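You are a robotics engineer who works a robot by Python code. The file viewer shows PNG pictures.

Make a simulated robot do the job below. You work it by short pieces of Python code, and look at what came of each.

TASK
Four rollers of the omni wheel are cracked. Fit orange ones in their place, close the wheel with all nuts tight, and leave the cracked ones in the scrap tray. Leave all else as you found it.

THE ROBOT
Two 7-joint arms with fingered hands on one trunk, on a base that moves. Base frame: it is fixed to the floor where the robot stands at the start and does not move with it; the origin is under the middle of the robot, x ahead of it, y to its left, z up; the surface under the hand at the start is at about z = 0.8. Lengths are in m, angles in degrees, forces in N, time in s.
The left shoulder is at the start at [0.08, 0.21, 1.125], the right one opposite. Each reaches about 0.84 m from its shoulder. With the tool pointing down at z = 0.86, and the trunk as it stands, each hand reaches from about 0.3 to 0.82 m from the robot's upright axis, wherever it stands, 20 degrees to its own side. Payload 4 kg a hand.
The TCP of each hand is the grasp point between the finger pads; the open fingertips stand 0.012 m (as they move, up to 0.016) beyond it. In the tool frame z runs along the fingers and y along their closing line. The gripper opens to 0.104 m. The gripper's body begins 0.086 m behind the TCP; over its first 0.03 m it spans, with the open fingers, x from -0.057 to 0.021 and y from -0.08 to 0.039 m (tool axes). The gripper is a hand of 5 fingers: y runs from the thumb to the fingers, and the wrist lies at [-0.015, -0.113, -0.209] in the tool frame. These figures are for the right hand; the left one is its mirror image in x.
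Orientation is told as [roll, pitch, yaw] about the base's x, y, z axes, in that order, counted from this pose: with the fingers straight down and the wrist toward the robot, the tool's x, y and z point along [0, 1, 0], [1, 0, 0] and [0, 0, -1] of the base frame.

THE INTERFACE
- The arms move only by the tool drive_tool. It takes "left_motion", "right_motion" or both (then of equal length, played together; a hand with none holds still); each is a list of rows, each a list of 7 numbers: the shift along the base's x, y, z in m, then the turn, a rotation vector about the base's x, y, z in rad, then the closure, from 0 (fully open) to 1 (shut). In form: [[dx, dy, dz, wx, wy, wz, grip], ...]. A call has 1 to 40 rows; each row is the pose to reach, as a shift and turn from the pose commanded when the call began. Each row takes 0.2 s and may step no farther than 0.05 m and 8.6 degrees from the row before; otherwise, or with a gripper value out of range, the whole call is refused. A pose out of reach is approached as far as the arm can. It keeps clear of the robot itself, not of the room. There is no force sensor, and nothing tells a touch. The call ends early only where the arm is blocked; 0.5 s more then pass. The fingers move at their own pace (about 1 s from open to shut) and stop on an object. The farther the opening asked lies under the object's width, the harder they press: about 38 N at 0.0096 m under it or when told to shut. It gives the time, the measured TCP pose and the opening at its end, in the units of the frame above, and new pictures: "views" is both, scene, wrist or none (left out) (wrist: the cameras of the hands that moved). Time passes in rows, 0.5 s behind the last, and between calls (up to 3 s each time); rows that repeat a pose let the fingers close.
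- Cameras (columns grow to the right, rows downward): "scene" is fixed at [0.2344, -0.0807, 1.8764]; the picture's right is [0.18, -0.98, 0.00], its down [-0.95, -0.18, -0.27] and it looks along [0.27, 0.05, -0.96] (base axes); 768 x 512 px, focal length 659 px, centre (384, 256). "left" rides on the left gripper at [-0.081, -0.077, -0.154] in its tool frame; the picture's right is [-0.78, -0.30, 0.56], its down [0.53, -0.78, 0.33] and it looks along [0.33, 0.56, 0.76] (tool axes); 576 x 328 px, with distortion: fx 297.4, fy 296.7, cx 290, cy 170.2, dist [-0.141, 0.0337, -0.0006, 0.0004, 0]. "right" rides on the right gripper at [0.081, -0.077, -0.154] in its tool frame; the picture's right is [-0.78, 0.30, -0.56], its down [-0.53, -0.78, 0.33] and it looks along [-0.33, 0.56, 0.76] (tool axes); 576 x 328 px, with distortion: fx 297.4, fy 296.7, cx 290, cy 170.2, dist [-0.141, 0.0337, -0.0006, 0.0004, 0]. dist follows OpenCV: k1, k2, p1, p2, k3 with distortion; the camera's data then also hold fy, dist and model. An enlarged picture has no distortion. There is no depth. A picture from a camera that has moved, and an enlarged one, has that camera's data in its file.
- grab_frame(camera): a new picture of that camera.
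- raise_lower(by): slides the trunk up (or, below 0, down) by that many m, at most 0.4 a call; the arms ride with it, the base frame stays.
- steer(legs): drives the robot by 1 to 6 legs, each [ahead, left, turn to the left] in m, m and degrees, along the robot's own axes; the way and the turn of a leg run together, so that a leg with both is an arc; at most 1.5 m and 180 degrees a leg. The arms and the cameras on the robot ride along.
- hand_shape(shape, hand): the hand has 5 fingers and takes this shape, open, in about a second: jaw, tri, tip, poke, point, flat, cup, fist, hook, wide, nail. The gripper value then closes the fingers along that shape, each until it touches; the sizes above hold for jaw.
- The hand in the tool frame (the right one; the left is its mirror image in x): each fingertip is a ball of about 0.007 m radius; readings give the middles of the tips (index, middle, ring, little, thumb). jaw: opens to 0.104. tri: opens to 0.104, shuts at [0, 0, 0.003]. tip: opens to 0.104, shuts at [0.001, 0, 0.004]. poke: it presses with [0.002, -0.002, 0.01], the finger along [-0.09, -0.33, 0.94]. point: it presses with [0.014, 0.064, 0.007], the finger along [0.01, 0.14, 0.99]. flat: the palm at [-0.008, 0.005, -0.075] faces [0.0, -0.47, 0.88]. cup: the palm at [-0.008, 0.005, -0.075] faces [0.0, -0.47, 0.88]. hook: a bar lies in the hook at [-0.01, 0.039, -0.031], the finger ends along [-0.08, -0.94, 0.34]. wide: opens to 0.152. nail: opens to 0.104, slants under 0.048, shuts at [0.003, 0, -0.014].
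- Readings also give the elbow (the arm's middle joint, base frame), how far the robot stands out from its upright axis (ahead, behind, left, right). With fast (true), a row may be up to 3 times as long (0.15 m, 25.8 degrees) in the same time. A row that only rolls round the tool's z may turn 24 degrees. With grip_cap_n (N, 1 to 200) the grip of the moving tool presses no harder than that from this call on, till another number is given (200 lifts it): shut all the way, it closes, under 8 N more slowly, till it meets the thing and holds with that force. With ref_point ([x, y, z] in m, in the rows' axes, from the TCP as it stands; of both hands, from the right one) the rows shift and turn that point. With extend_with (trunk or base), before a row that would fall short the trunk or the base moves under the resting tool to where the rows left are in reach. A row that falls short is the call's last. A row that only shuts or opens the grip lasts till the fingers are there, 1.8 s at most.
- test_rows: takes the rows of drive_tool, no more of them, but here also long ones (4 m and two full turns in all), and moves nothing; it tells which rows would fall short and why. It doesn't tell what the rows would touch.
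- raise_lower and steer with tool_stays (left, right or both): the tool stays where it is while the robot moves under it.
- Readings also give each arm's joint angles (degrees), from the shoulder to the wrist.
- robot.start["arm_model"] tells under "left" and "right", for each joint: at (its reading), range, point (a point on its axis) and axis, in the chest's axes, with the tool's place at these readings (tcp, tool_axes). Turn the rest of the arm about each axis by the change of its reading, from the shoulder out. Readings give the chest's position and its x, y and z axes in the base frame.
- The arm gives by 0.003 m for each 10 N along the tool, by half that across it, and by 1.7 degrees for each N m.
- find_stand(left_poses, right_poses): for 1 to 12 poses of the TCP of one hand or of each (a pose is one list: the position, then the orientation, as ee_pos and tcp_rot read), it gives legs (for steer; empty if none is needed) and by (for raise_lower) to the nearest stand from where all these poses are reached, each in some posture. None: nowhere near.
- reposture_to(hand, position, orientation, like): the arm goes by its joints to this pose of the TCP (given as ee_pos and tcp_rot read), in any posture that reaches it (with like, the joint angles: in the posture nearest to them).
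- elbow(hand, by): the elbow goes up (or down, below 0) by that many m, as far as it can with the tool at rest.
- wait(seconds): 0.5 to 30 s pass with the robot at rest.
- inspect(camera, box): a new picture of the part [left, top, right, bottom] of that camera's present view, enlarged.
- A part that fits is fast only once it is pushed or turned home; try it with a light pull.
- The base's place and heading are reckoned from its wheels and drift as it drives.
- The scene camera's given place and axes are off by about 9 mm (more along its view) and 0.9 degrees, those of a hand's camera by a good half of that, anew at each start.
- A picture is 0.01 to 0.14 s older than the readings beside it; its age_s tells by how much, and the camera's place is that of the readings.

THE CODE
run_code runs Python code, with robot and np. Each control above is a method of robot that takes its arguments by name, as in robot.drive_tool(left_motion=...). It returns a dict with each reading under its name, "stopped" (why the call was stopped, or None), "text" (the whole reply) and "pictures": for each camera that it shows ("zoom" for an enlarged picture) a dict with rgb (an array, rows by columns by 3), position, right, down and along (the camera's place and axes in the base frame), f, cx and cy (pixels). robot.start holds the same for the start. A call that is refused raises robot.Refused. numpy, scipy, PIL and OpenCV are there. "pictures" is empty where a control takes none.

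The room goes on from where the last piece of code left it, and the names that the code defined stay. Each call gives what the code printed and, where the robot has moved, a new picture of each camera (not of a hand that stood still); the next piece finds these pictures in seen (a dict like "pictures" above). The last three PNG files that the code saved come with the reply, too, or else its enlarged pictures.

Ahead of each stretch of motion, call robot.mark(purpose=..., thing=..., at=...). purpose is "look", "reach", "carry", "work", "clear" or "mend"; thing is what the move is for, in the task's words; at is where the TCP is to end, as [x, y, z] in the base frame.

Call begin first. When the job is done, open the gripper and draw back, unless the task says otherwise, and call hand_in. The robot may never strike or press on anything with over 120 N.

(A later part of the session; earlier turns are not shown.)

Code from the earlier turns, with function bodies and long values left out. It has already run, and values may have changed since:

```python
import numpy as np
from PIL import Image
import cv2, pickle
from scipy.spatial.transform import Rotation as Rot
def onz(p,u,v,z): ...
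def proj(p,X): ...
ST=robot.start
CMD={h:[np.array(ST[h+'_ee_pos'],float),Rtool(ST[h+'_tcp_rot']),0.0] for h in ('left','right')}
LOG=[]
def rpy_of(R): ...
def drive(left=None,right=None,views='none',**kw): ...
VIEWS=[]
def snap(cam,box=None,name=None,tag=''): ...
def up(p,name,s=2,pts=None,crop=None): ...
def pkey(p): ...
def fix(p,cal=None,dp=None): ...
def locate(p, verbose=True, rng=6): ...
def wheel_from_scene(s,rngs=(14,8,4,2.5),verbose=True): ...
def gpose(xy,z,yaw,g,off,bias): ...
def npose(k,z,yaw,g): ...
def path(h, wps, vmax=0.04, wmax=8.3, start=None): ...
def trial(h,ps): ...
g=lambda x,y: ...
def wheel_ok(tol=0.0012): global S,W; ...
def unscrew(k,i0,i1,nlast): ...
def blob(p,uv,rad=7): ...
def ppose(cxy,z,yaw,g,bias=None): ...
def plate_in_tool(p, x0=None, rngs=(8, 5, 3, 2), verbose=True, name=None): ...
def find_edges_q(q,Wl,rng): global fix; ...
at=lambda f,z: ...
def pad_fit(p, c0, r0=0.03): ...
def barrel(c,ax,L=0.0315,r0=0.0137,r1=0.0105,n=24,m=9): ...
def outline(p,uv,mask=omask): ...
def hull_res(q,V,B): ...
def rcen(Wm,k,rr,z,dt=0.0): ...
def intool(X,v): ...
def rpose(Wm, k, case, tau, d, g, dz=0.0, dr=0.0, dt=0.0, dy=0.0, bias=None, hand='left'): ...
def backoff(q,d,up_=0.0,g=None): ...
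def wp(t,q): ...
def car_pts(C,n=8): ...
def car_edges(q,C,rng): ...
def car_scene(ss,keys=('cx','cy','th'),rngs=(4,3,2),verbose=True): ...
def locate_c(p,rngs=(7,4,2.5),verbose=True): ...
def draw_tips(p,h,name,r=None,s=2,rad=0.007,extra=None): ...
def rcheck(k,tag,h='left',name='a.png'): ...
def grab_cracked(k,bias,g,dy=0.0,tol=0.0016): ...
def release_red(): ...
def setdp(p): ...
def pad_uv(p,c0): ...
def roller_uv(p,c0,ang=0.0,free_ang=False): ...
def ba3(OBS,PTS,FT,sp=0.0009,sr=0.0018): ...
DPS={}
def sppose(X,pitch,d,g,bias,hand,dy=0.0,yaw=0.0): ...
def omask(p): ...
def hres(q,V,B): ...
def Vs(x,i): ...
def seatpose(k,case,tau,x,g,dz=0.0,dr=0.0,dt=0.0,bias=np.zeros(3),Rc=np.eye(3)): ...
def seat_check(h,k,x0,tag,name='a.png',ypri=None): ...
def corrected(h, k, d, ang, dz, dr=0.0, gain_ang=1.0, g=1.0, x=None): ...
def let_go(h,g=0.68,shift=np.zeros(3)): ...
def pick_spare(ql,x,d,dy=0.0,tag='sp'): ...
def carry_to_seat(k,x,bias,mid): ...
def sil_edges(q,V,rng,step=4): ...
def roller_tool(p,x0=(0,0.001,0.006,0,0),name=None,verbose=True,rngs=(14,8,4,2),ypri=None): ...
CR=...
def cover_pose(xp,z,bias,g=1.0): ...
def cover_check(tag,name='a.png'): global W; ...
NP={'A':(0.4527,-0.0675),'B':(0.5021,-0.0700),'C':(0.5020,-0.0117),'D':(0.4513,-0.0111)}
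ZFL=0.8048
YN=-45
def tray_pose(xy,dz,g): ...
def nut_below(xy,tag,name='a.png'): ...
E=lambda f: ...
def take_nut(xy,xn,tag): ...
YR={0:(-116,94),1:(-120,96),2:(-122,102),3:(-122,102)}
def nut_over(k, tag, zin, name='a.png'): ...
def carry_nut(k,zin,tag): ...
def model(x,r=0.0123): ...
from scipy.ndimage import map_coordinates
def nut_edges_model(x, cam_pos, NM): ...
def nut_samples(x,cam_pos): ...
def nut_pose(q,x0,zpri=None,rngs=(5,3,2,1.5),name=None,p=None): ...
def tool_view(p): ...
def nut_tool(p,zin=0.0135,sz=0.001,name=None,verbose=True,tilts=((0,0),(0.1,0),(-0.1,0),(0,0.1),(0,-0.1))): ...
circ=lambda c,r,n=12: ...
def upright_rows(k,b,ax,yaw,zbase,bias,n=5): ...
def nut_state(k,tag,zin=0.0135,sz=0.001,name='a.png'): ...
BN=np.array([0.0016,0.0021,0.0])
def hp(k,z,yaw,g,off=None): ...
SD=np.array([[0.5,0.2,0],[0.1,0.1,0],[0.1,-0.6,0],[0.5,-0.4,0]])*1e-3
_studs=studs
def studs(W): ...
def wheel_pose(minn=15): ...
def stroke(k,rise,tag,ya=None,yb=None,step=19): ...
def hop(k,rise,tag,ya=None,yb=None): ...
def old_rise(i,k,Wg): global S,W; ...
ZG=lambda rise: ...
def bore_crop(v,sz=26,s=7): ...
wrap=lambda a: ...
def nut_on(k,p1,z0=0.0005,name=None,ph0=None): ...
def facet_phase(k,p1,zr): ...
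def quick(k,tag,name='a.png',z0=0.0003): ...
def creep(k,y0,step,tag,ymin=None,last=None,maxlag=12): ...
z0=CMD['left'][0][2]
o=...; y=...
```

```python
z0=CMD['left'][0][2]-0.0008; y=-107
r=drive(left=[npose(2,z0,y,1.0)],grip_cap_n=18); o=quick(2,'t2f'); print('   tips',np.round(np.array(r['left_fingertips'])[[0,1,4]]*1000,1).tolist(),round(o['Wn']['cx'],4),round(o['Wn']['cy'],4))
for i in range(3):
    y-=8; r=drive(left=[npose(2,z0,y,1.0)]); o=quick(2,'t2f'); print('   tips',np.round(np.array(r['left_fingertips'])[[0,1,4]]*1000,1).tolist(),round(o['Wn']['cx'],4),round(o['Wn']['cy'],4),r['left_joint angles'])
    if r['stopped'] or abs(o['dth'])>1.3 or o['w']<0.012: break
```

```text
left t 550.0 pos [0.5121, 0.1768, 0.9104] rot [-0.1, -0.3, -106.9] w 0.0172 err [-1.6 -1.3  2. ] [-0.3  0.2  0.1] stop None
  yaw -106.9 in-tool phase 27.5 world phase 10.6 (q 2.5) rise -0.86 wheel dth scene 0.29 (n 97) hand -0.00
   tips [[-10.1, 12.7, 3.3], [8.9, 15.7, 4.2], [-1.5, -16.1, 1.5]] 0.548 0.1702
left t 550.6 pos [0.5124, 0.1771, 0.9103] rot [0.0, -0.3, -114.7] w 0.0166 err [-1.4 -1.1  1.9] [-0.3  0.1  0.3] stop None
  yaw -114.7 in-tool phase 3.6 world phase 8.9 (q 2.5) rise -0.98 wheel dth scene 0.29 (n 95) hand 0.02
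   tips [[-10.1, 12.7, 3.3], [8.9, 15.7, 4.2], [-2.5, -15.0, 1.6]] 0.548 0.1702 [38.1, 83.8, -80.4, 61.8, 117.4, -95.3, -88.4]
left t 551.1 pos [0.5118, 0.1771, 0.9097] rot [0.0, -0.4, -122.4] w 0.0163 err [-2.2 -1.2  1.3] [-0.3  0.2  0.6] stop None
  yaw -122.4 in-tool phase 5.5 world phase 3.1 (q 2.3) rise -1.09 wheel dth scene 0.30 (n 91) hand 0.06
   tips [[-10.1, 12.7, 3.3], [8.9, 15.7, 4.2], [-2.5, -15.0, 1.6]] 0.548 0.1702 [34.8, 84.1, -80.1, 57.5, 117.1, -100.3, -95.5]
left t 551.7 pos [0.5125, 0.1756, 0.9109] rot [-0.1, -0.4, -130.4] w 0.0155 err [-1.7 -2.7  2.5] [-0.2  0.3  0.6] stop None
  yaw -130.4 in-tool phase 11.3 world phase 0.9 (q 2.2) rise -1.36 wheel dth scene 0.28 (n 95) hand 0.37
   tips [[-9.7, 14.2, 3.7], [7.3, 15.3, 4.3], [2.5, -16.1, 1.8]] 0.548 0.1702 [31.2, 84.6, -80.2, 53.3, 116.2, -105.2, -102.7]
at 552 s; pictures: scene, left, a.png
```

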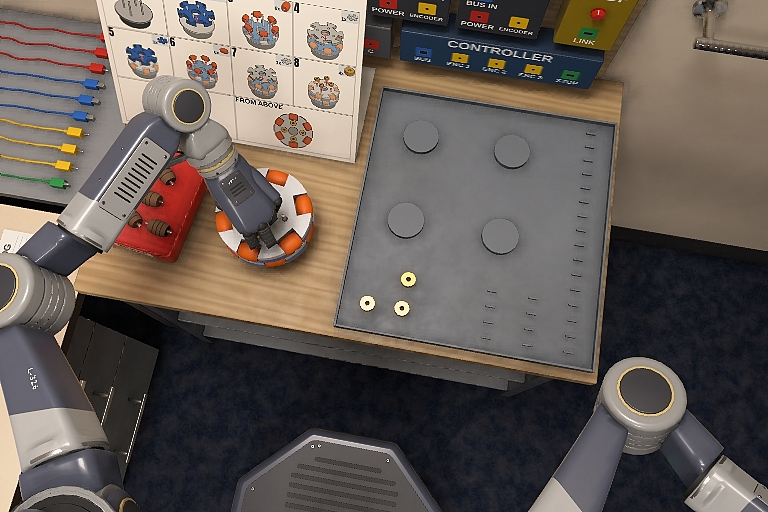

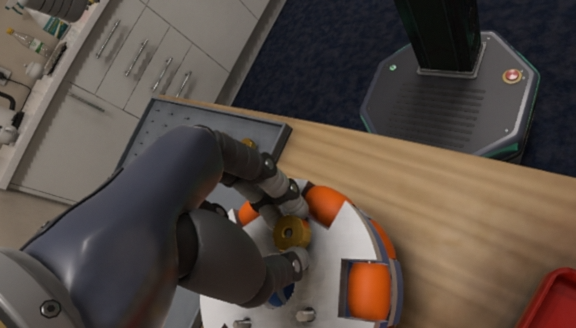

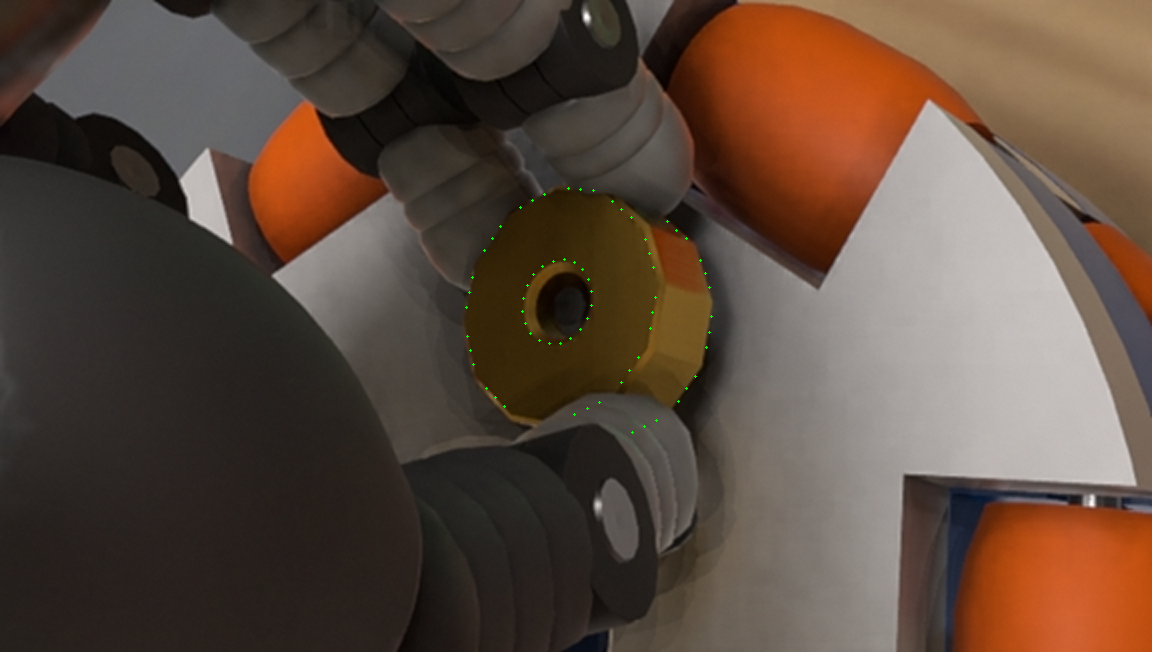

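```python
c=CMD['left']; robot.mark(purpose='clear',thing='nut, tight on its stud',at=[float(v) for v in c[0]+[0,0,0.028]])
r=drive(left=[[c[0]+[0,0,0.0015],c[1],0.64],[c[0]+[0,0,0.011],c[1],0.64],[c[0]+[0,0,0.028],c[1],0.64]],grip_cap_n=10)
s=snap('scene',[200,155,328,270],tag='w',name='b.png'); W=wheel_from_scene(s,(5,3,2)); W['ths']=CR['th']; S=studs(W)
p=snap('left',[215,150,445,328],tag='t2g'); dp=locate(p)
p1=snap('left',[255,195,365,295],tag='t2g'); zr,_,_=nut_on(2,p1,0.0,name='a.png'); print(zr,facet_phase(2,p1,zr))
```

```text
left t 552.7 pos [0.512, 0.1769, 0.9371] rot [0.0, 0.1, -131.0] w 0.0341 err [-2.2 -1.4  0.7] [ 0.1 -0.1 -0. ] stop None
wheel n 95 med 0.17 0.548 0.1702 -6.9
locate n 63 rms 0.1 dp [ 1.2 -1.   1.2 -1.8  3.6  2.7] cam [ 0.6 -0.9  1.5 -3.2  0.3  1.4] true tcp [0.5132 0.1759 0.9383] true-cmd [-1.  -2.4  1.9]
-0.0010407818785975742 (np.float64(0.6985189519751529), np.float64(2.2329008514265993))
at 553 s; pictures: scene, left, b.png, a.png
```

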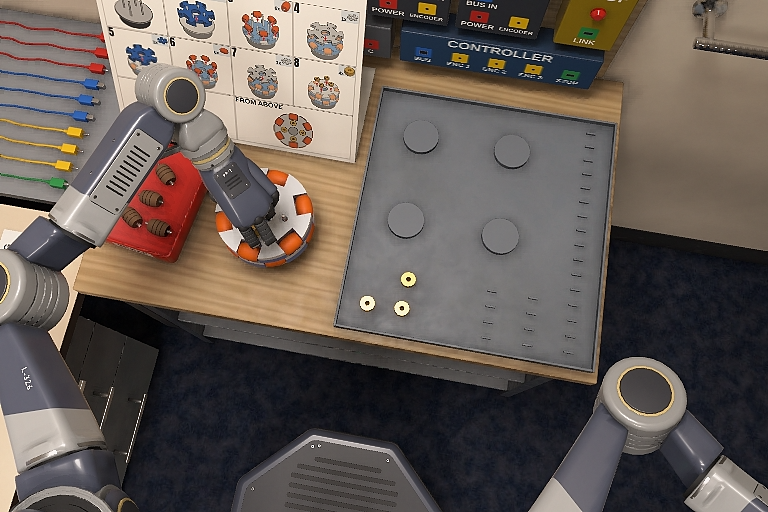

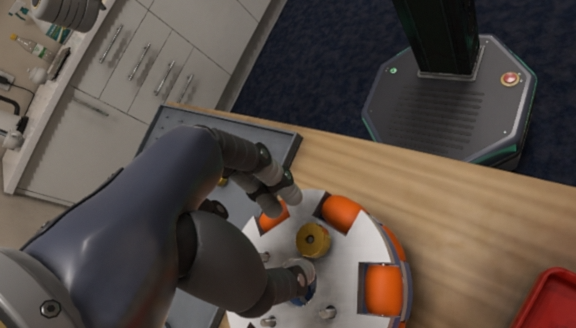

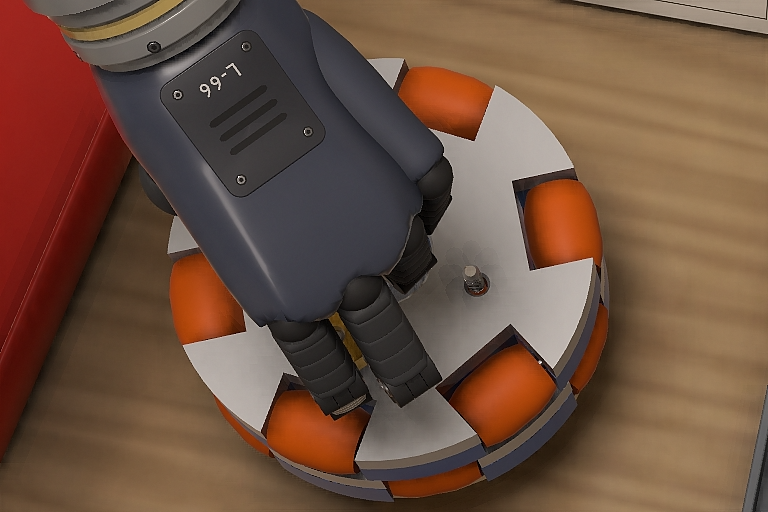

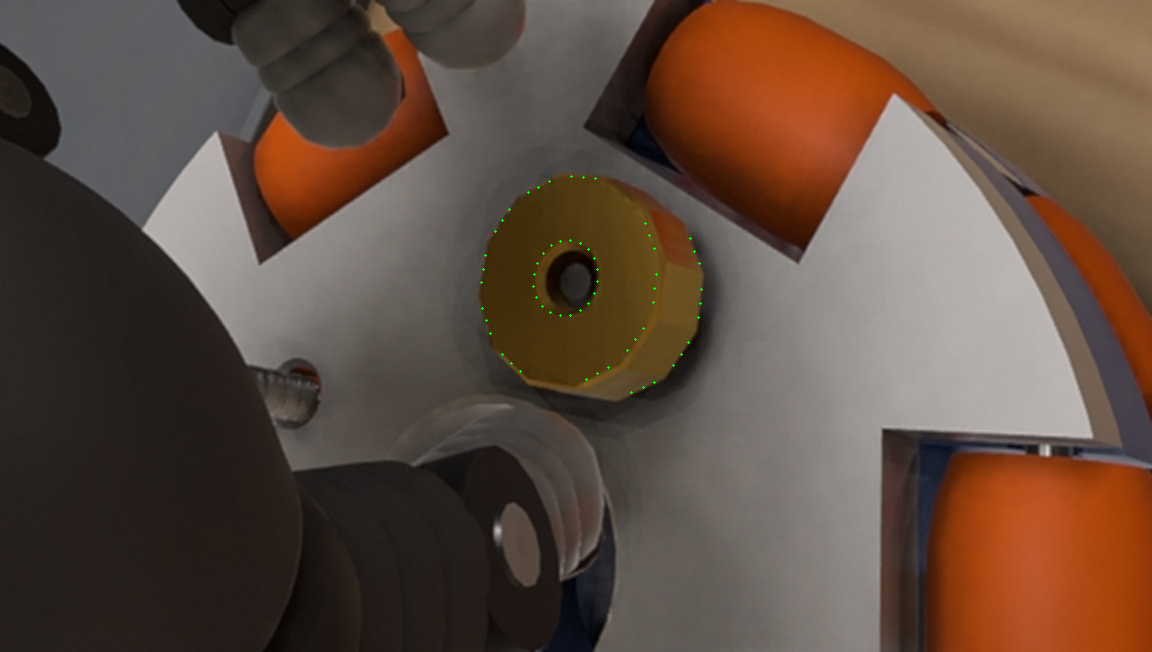

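```python
for i in (330,332,334,336):
    v=VIEWS[i]; dp=DPS.get(pkey(v),np.zeros(6)); b,ax,x=nut_tool(v,0.013,0.003,verbose=False); R=Rot.from_rotvec(dp[3:]).as_matrix()@v['Rt']; P=v['tcp']+dp[:3]
    print(v['tag'],(b*1000).round(1),'lean tool',np.degrees(ax[:2]).round(1),'base world',(P+R@b).round(4),'rel',((P+R@b-[0.5128+0.0001,0.1756-0.0006,W['z']])*1000).round(1))
sel=[v for v in VIEWS if v['cam']=='left' and 930<v['f']<945 and v['tag'] in ('t2e','t2f')]
def bore_crop2(v,k=2,sz=26,s=7):
    b,ax,x=nut_tool(v,0.0122,0.002,verbose=False,tilts=((0,0),)); return bore_crop(v)
ims=[bore_crop(VIEWS[i]) for i in (77,101,122,81)]+[bore_crop(v) for v in sel[-4:]]
Image.fromarray(np.vstack([np.hstack(ims[:4]),np.hstack(ims[4:8])])).save('a.png')
for i,l in enumerate(LOG[:25]): print(i,round(l['time'],1),l['left_shape'],np.round(l['left_ee_pos'],4),np.round(l['left_tcp_rot'],0),round(l['left_grip_width'],4))
```

```text
nC [ 0.3  0.2 12.5] lean tool [-3.6 -5. ] base world [ 0.503  -0.0126  0.8059] rel [  -9.9 -187.6  -91.5]
m2a [-0.8  0.1 11.7] lean tool [-0.3 -1.1] base world [0.5154 0.174  0.9155] rel [ 2.5 -1.  18.2]
m2b [-1.3  0.2 11.8] lean tool [-1.1 -0.9] base world [0.515  0.176  0.9096] rel [ 2.1  1.  12.2]
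m2c [-0.3  0.3 10.6] lean tool [-7.  -2.4] base world [0.5139 0.1755 0.9084] rel [ 1.   0.5 11. ]
0 0.9 tri [0.4839 0.3117 1.1263] [0. 0. 0.] 0.1021
1 3.6 tri [0.5132 0.2335 1.0317] [  0.  -0. -50.] 0.0669
2 5.9 tri [0.527  0.194  0.9547] [   0.   -0. -110.] 0.0467
3 7.0 tri [0.5304 0.1884 0.908 ] [  -0.   -0. -120.] 0.038
4 8.1 tri [0.5348 0.1836 0.907 ] [   0.   -0. -120.] 0.0105
5 9.9 tri [0.5325 0.1836 0.9095] [  0.  -0. -60.] 0.0022
6 10.6 tri [0.5245 0.1907 0.9103] [  0.  -0. -60.] 0.0298
7 12.5 tri [0.524  0.1891 0.909 ] [  0.  -0. -60.] 0.0241
8 14.4 tri [0.5268 0.1839 0.9081] [-0. -0. 30.] 0.0228
9 16.2 tri [0.5308 0.1891 0.9095] [ -0.  -0. 120.] 0.0203
10 20.6 tri [0.5265 0.1891 0.9095] [   0.   -0. -120.] 0.0341
11 24.8 tri [0.5272 0.1896 0.9097] [ -0.  -0. 121.] 0.0168
12 25.5 tri [0.5266 0.189  0.9111] [  0.   0. 120.] 0.0153
13 27.4 tri [0.5267 0.1888 0.9266] [  0.   0. 116.] 0.0363
14 30.5 tri [0.5266 0.1895 0.9095] [   0.   -0. -120.] 0.0351
15 34.4 tri [0.527  0.1888 0.9103] [ -0.  -0. 120.] 0.0154
16 38.7 tri [0.5286 0.1886 0.9109] [   0.   -1. -120.] 0.0356
17 43.1 tri [0.5249 0.1868 0.9118] [  0.  -0. 120.] 0.0165
18 47.3 tri [0.5273 0.189  0.9106] [   0.   -0. -120.] 0.0374
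19 51.6 tri [0.5265 0.1883 0.9117] [ -0.   0. 120.] 0.0169
20 55.7 tri [0.5275 0.1888 0.9111] [   0.   -0. -120.] 0.0358
21 60.1 tri [0.526  0.1898 0.9132] [ -0.  -0. 120.] 0.0174
22 64.3 tri [0.5261 0.1883 0.9119] [  -0.   -0. -120.] 0.0369
23 68.5 tri [0.5269 0.1889 0.9169] [ -0.  -0. 120.] 0.018
24 69.6 tri [0.5275 0.1862 0.9284] [  0.  -0. 120.] 0.018
at 553 s; pictures: a.png
```

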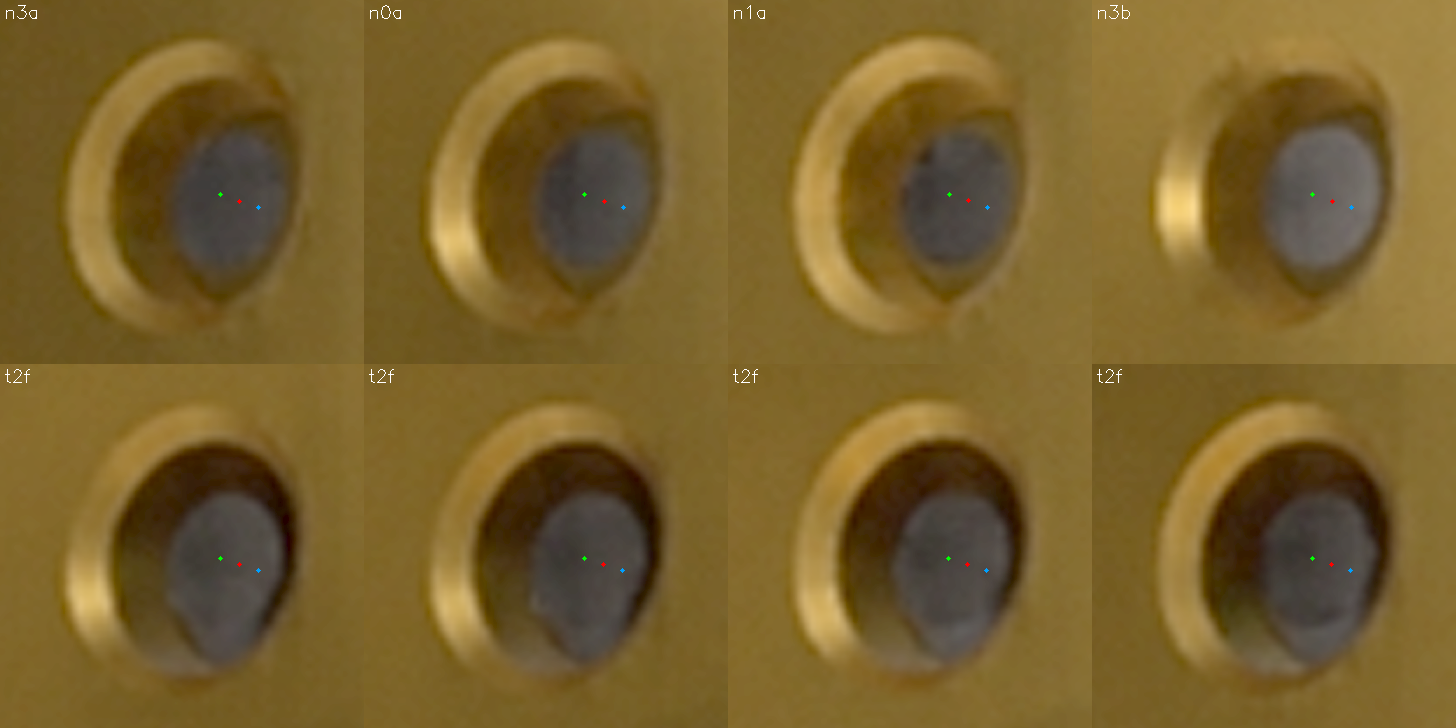

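```python
def goto_nut(n):
    hov=tray_pose(NP[n],0.022,0.64); c=CMD['left']; e0=rpy_of(c[1]); e1=rpy_of(hov[1]); E=lambda f:e0+(e1-e0)*f
    c2=c[0]*[1,1,0]; m=hov[0]*[1,1,0]; at=lambda f,z:c2+(m-c2)*f+[0,0,z]; f1=(c[0][1]-0.05)/(c[0][1]-hov[0][1])
    ps=path('left',[(0.15,at(0.12,0.945),E(0.12),0.64),(0.5,at(f1,0.935),E(0.55),0.64),(0.85,at(0.985,hov[0][2]+0.026),E(0.97),0.64),wp(1,hov)],vmax=0.045,wmax=8.4)
    if not trial('left',ps+[tray_pose(NP[n],0,0.64)]): return None
    robot.mark(purpose='reach',thing='nut in the parts tray',at=[float(v) for v in tray_pose(NP[n],0,0.64)[0]])
    r=drive(left=ps); print(r['left_joint angles'])
    return nut_below(NP[n],'n'+n)
def measure_studs(ks,name='b.png'):
    global W,S,SD
    s=snap('scene',[200,155,328,270],tag='w'); W=wheel_from_scene(s,(5,3,2)); W['ths']=W['th']; W['zs']=0.9096
    s=snap('scene',[235,175,301,245],tag='st'); S0=_studs(W)
    for k in ks:
        tip=onz(fix(s),*blob(s,proj(fix(s),S0[k:k+1])[0],rad=13),W['zs']); SD[k,:2]=(tip-S0[k])[:2]
    S=studs(W); print('SD',(SD[:,:2]*1000).round(2).tolist()); up(s,name,1,proj(fix(s),np.vstack([circ(S[k],0.002) for k in range(4)])))
xn=goto_nut('B'); measure_studs([0,1,3])
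```

```text
18 every row is in reach
left t 556.4 pos [0.4992, -0.0709, 0.8395] rot [-0.2, 0.2, -45.2] w 0.0377 err [-3.5 -2.9  1. ] [ 0.   0.3 -0.2] stop None
[15.3, 86.9, -102.9, 88.0, 64.0, -45.8, 39.9]
nut [ 0.5031 -0.0699  0.8048] rise -92.54 phase 0.6 inl 187 259
nut base in tool [ 3.2  1.6 34.5]
wheel n 138 med 0.2 0.5481 0.1702 -6.93
SD [[1.05, 0.94], [1.02, 1.08], [0.1, -0.6], [0.43, 0.52]]
at 556 s; pictures: scene, left, a.png, b.png
```

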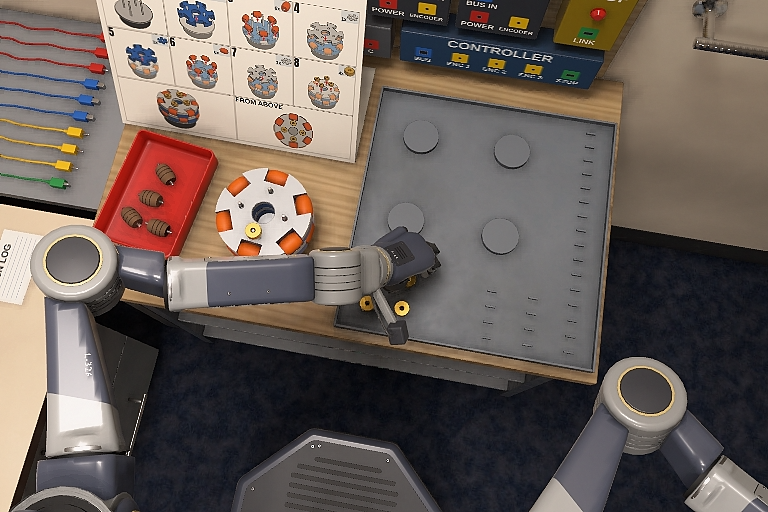

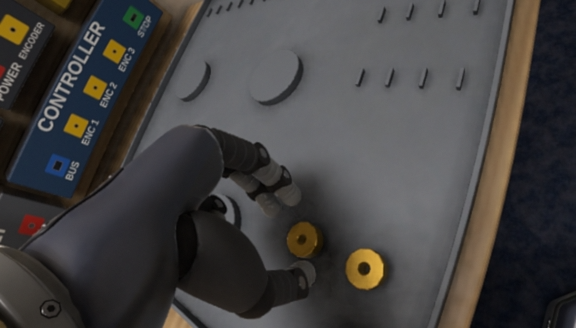

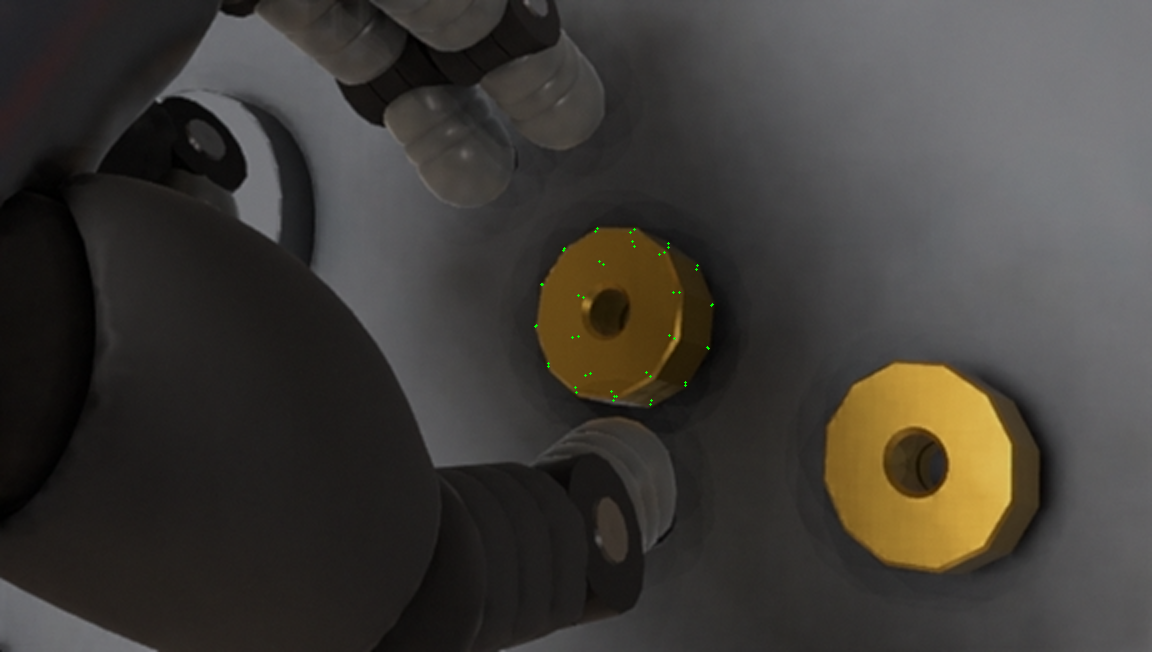

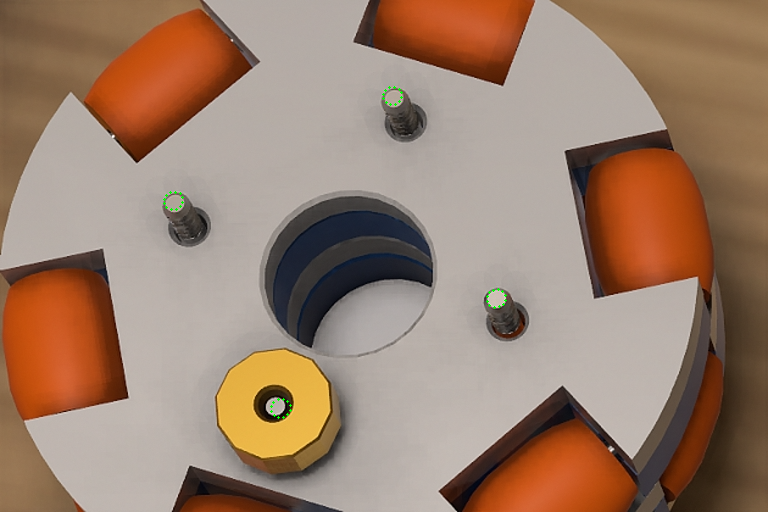

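```python
def tip_uv(s,uv,r):
    g=cv2.GaussianBlur(s['rgb'].mean(2).astype(np.float32),(0,0),0.7); a=np.linspace(0,2*np.pi,40,endpoint=False); best=(-1e9,)
    for du in np.arange(-10,10.1,0.5):
        for dv in np.arange(-10,10.1,0.5):
            f=lambda rr:map_coordinates(g,[uv[1]+dv+rr*np.sin(a)*0.95,uv[0]+du+rr*np.cos(a)],order=1)
            sc=np.mean(np.clip(f(r-1.2)-f(r+1.2),-20,40))
            if sc>best[0]: best=(sc,uv[0]+du,uv[1]+dv)
    return best[1:]
def measure_studs(ks=range(4),name='b.png'):
    global W,S,SD
    s=snap('scene',[200,155,328,270],tag='w'); W=wheel_from_scene(s,(5,3,2)); W['ths']=W['th']; W['zs']=0.9098
    s=snap('scene',[235,175,301,245],tag='st'); S0=_studs(W); q=fix(s); rr=0.002*q['f']/np.linalg.norm(q['position']-S0[0])
    for k in ks:
        tip=onz(q,*tip_uv(s,proj(q,S0[k:k+1])[0],rr),W['zs']); SD[k,:2]=(tip-S0[k])[:2]
    S=studs(W); print('SD',(SD[:,:2]*1000).round(2).tolist()); up(s,name,2,proj(q,np.vstack([circ(S[k],0.002) for k in range(4)])),crop=(140,60,560,480))
measure_studs(name='c.png')
ZNG=ZFL+0.0122-0.0012
def take_nut(xy,xn,tag):
    q=tray_pose(xy,0,0.64); corr=q[1]@np.array([xn[0]-0.0007,xn[1]-0.0005,0])*0.5; corr=np.clip(corr,-0.003,0.003); P=q[0]+corr
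    r=drive(left=[[P+[0,0,z_],q[1],0.64] for z_ in (0.013,0.005,0.001,0.0)])
    x=nut_below(xy,tag)
    if abs(x[0]-0.0005)>0.0028 or abs(x[1]-0.0007)>0.003: print('off'); return None
    r=drive(left=[[P,q[1],1.0]],grip_cap_n=10); print(r['left_fingertips'])
    p1=snap('left',[235,185,345,285],tag=tag); setdp(p1); zin=p1['tcp'][2]+DPS[pkey(p1)][2]-ZFL; zin=(zin+x[2])/2; print('zin',zin)
    return nut_tool(p1,zin,0.003,name='b.png'),zin
res=take_nut(NP['B'],xn,'nB')
```

```text
wheel n 138 med 0.19 0.5481 0.1702 -6.93
SD [[0.3, 0.29], [0.25, 0.5], [0.3, 0.82], [0.25, 0.49]]
left t 557.4 pos [0.5009, -0.0704, 0.8184] rot [-0.1, 0.0, -45.3] w 0.0377 err [-3.1 -2.9  2.6] [-0.1  0.1 -0.3] stop None
nut [ 0.5029 -0.0701  0.8048] rise -92.54 phase 3.0 inl 186 275
nut base in tool [ 1.8  1.6 13.2]
left t 558.3 pos [0.5005, -0.0699, 0.8193] rot [-0.1, 0.0, -45.3] w 0.0142 err [-3.5 -2.4  3.5] [-0.1  0.1 -0.3] stop None
[[-0.0094, 0.0134, 0.0057], [0.0083, 0.0155, 0.0037], [0.0252, -0.0061, -0.0556], [0.0358, -0.0079, -0.0615], [-0.0007, -0.0197, 0.0041]]
zin 0.01354336660249815
nut in tool: base [ 0.3 -1.8 10.7] lean (x,y) deg [-1.4  0.2] phase 16.8 med 0.33 53
at 558 s; pictures: scene, left, c.png, a.png, b.png
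```

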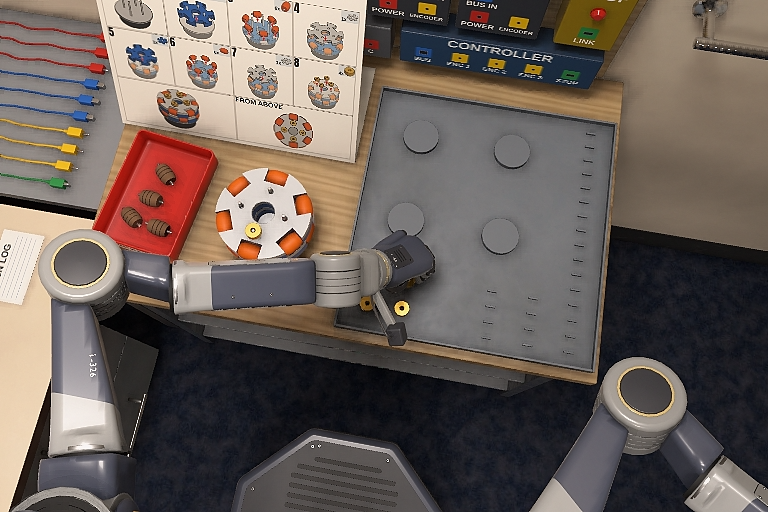

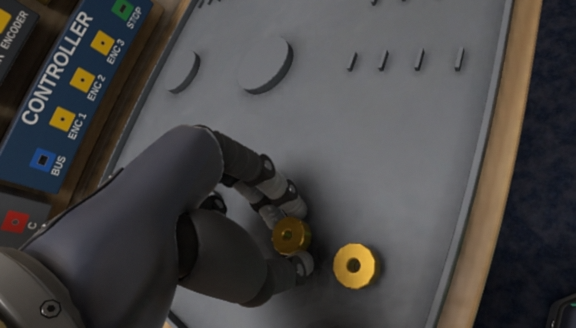

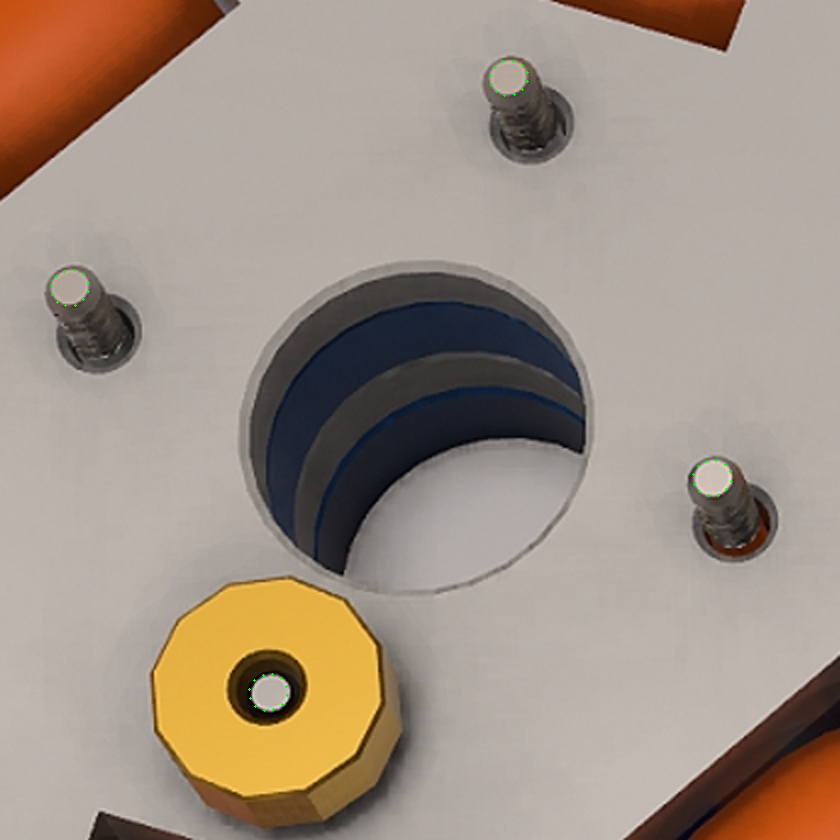

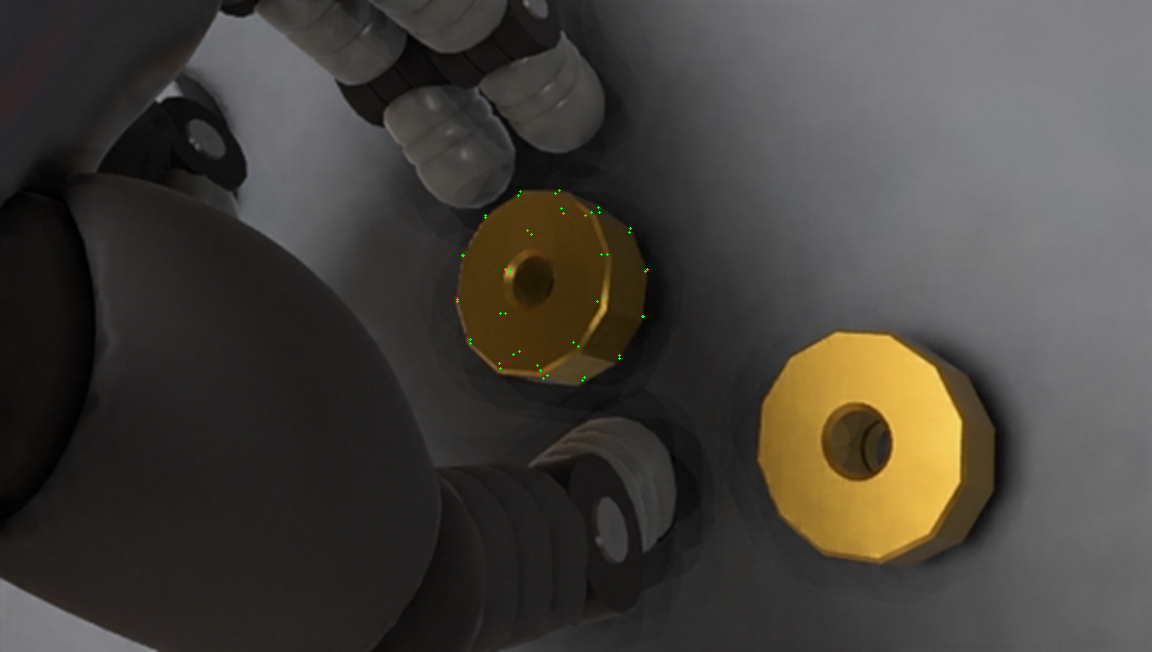

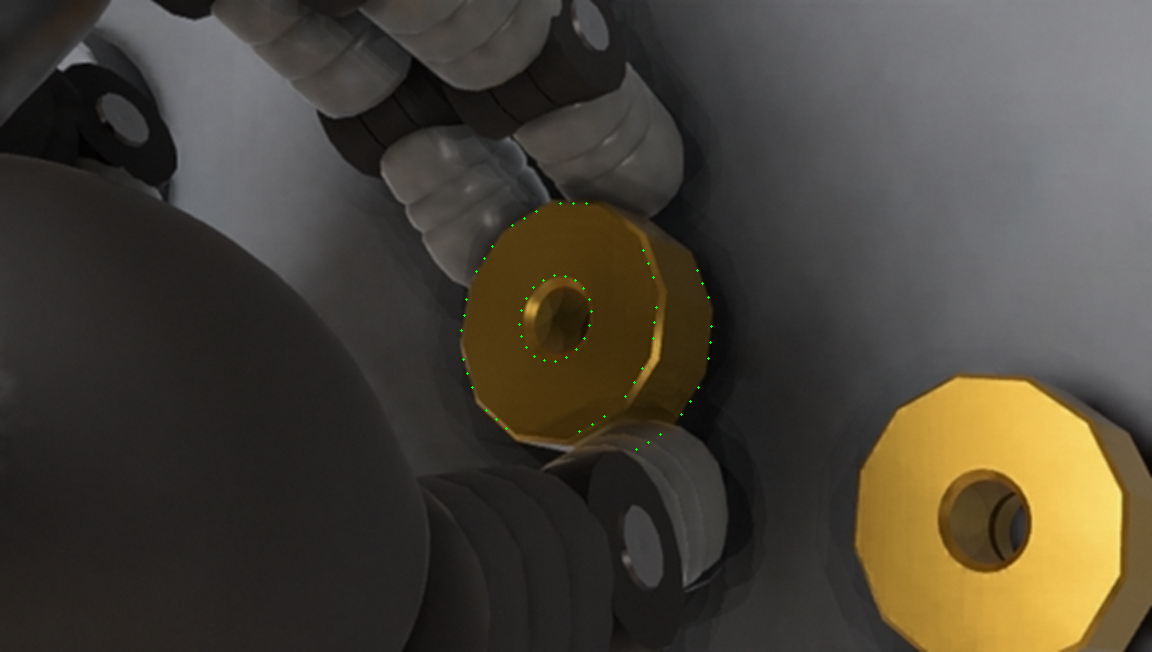

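```python
ZFL=0.8067; ZNG=0.8176
def nut_over(k,tag,zin,name='a.png',sz=0.0012):
    p=snap('left',[215,150,445,328],tag=tag); dp=locate(p,False); R=Rot.from_rotvec(dp[3:]).as_matrix()@p['Rt']; P=p['tcp']+dp[:3]
    p1=snap('left',[235,185,345,285],tag=tag); b,ax,x=nut_tool(p1,zin,sz,verbose=False,tilts=((0,0),(0.08,0),(-0.08,0),(0,0.08),(0,-0.08))); B=P+R@b-[S[k,0],S[k,1],W['z']]
    q=tool_view(p1); up(p1,name,2,np.vstack([proj(q,nut_samples(x,q['position'])[0]@Rot.from_rotvec([x[3],x[4],0]).as_matrix().T+x[:3]),proj(fix(p1),circ(S[k]*[1,1,0]+[0,0,W['z']],0.0045,16))]))
    print('in tool',(b*1000).round(1),'| base - stud',(B*1000).round(1),'lean',np.degrees((R@ax)[:2]).round(1),'| true-cmd',((P-CMD['left'][0])*1000).round(1),'w',ST['left_grip_width'])
    return dict(b=b,ax=ax,B=B,lean=np.degrees((R@ax)[:2]),err=P-CMD['left'][0])
def carry_nut(k,zin,tag):
    y1=YR[k][1]; c=CMD['left']; hov=gpose(S[k],W['zs']+0.0048+zin,y1,1.0,(0.0,0.0),BN); c2=c[0]*[1,1,0]; m=hov[0]*[1,1,0]; at=lambda f,z:c2+(m-c2)*f+[0,0,z]; Y=lambda f:(0,0,YN+(y1-YN)*f)
    f1=min(0.45,(0.05-c[0][1])/(hov[0][1]-c[0][1]))
    lift=[[c[0]+[0,0,z_],c[1],1.0] for z_ in (0.004,0.012)]
    ps=lift+path('left',[(0.18,at(0.05,0.89),Y(0.16),1),(0.43,at(f1,0.946),Y(0.44),1),(0.85,at(0.98,0.948),Y(0.9),1),(1,hov[0],Y(1),1)],vmax=0.042,wmax=8.4,start=lift[-1])
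    if not trial('left',ps): return None
    robot.mark(purpose='carry',thing='nut onto its stud',at=[float(v) for v in hov[0]-[0,0,0.0125]])
    r=drive(left=ps); print(r['left_joint angles'],r['left_fingertips'])
    return nut_over(k,tag,zin)
no=carry_nut(0,0.0117,'m0a')
```

```text
23 every row is in reach
left t 563.4 pos [0.585, 0.1664, 0.9273] rot [0.1, -0.2, 94.0] w 0.0141 err [-0.7 -1.9  1. ] [0.2 0.1 0. ] stop None
[7.5, 99.7, -107.6, 52.9, 82.4, -109.0, 134.0] [[-0.0093, 0.0127, 0.0042], [0.0092, 0.0145, 0.0045], [0.0244, -0.0043, -0.0666], [0.0373, -0.0052, -0.0711], [0.001, -0.0176, 0.0026]]
in tool [ 1.3  0.1 12.3] | base - stud [-0.1  0.5 17.7] lean [ 1.5 -1.6] | true-cmd [-0.3 -1.6  1.1] w 0.0141
at 563 s; pictures: scene, left, a.png
```

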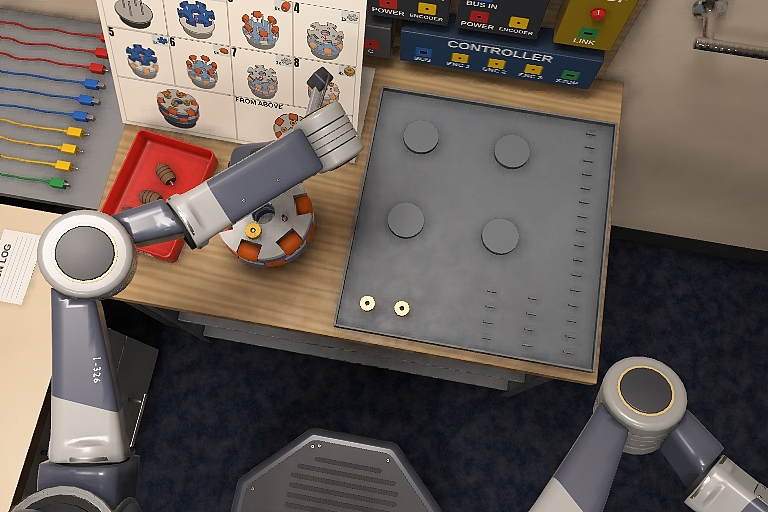

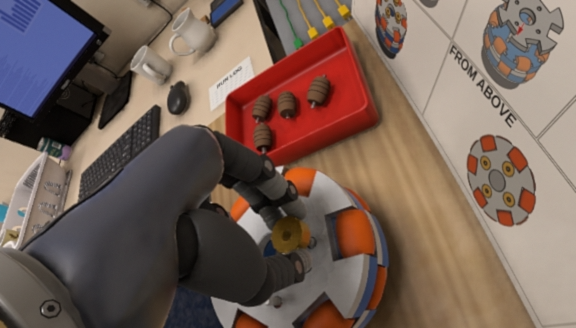

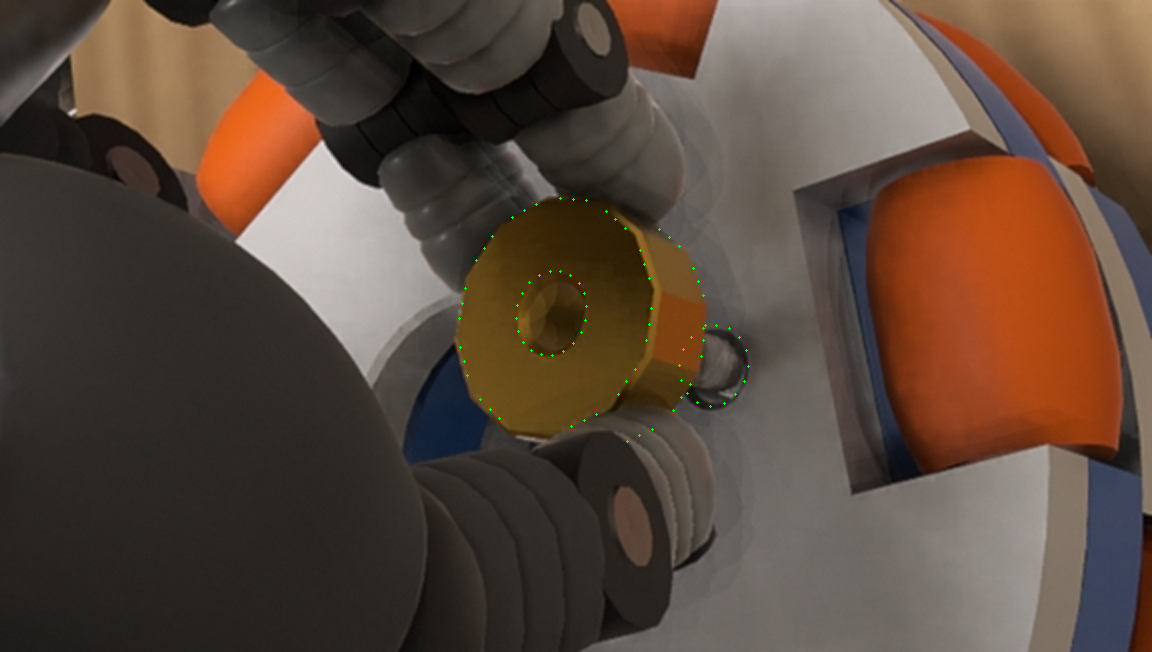

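```python
def start_rows(k,no,y0,bases,dy=8.0,wmean=0.55):
    # rows that put the held nut's base at the given heights over the cover, turning clockwise
    bias=-(no['err']*(1-wmean)+np.array([-0.0014,-0.0021,0.0003])*wmean); off=no['b'][:2]+no['ax'][:2]*0.003
    return [gpose(S[k],W['z']+h+no['b'][2],y0-dy*(i+1),1.0,off,bias) for i,h in enumerate(bases)]
def cur_yaw(): return rpy_of(CMD['left'][1])[2]
robot.mark(purpose='work',thing='nut, screwed onto its stud',at=[float(S[0,0]),float(S[0,1]),0.909])
ps=start_rows(0,no,94,np.array([15.5,13.6,12.4,11.4,10.4,9.4,8.4])*1e-3,dy=6.0)
r=drive(left=ps); no=nut_over(0,'m0b',no['b'][2])
```

```text
left t 565.2 pos [0.5839, 0.167, 0.9177] rot [0.0, -0.3, 52.1] w 0.0148 err [-2.  -0.3  0.3] [ 0.2 -0.2  0.1] stop None
in tool [ 1.3 -0.2 12.1] | base - stud [-0.6  0.4  9.2] lean [ 2.3 -2.3] | true-cmd [-1.3 -1.4  1.2] w 0.0148
at 565 s; pictures: scene, left, a.png
```

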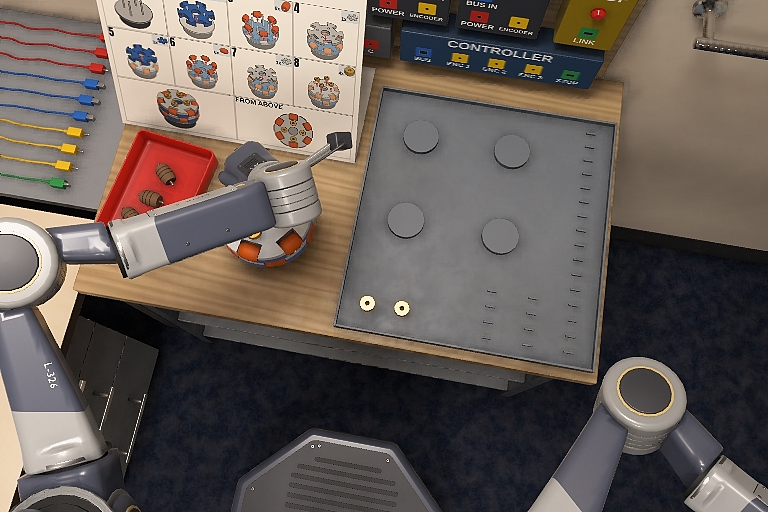

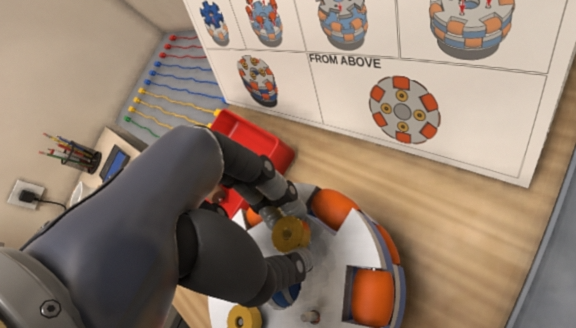

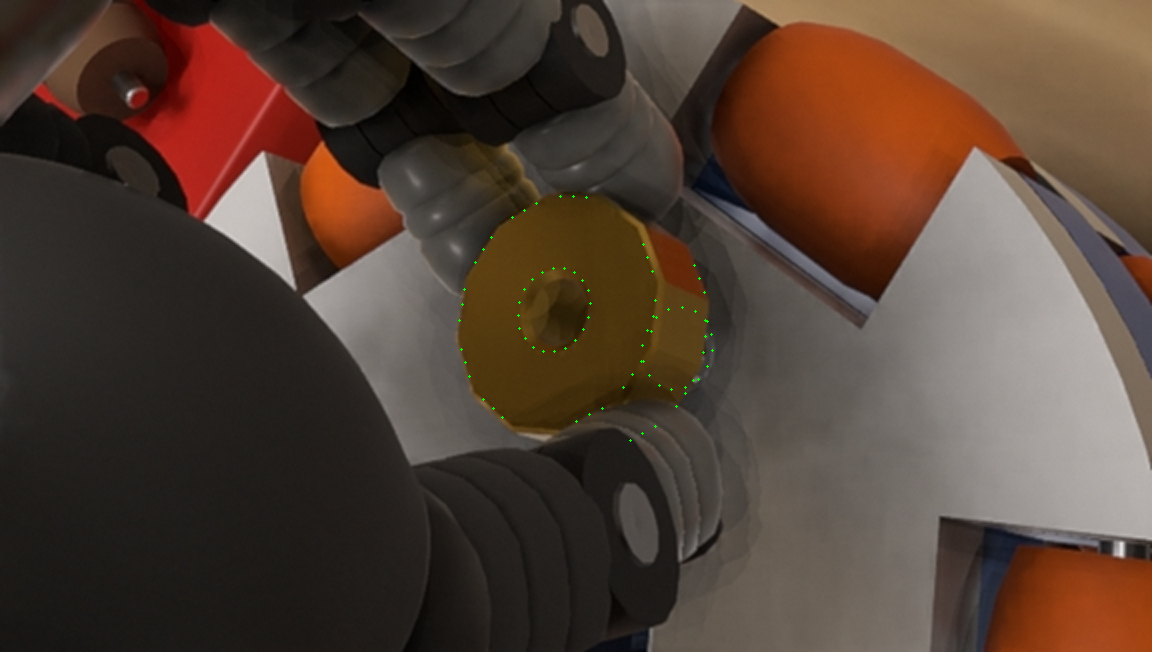

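```python
ps=start_rows(0,no,cur_yaw(),np.array([7.8,6.8,5.9,5.1,4.5,4.0,3.7])*1e-3,dy=7.0)
r=drive(left=ps); no=nut_over(0,'m0c',no['b'][2])
```

```text
left t 567.1 pos [0.5836, 0.1654, 0.9133] rot [-0.1, -0.4, 2.9] w 0.0141 err [-2.1 -1.4  0.9] [-0.1 -0.4 -0.1] stop None
in tool [ 0.9  0.1 12.2] | base - stud [0.7 0.4 3.4] lean [-1.5 -0.3] | true-cmd [-1.  -1.2  0.5] w 0.0141
at 567 s; pictures: scene, left, a.png
```

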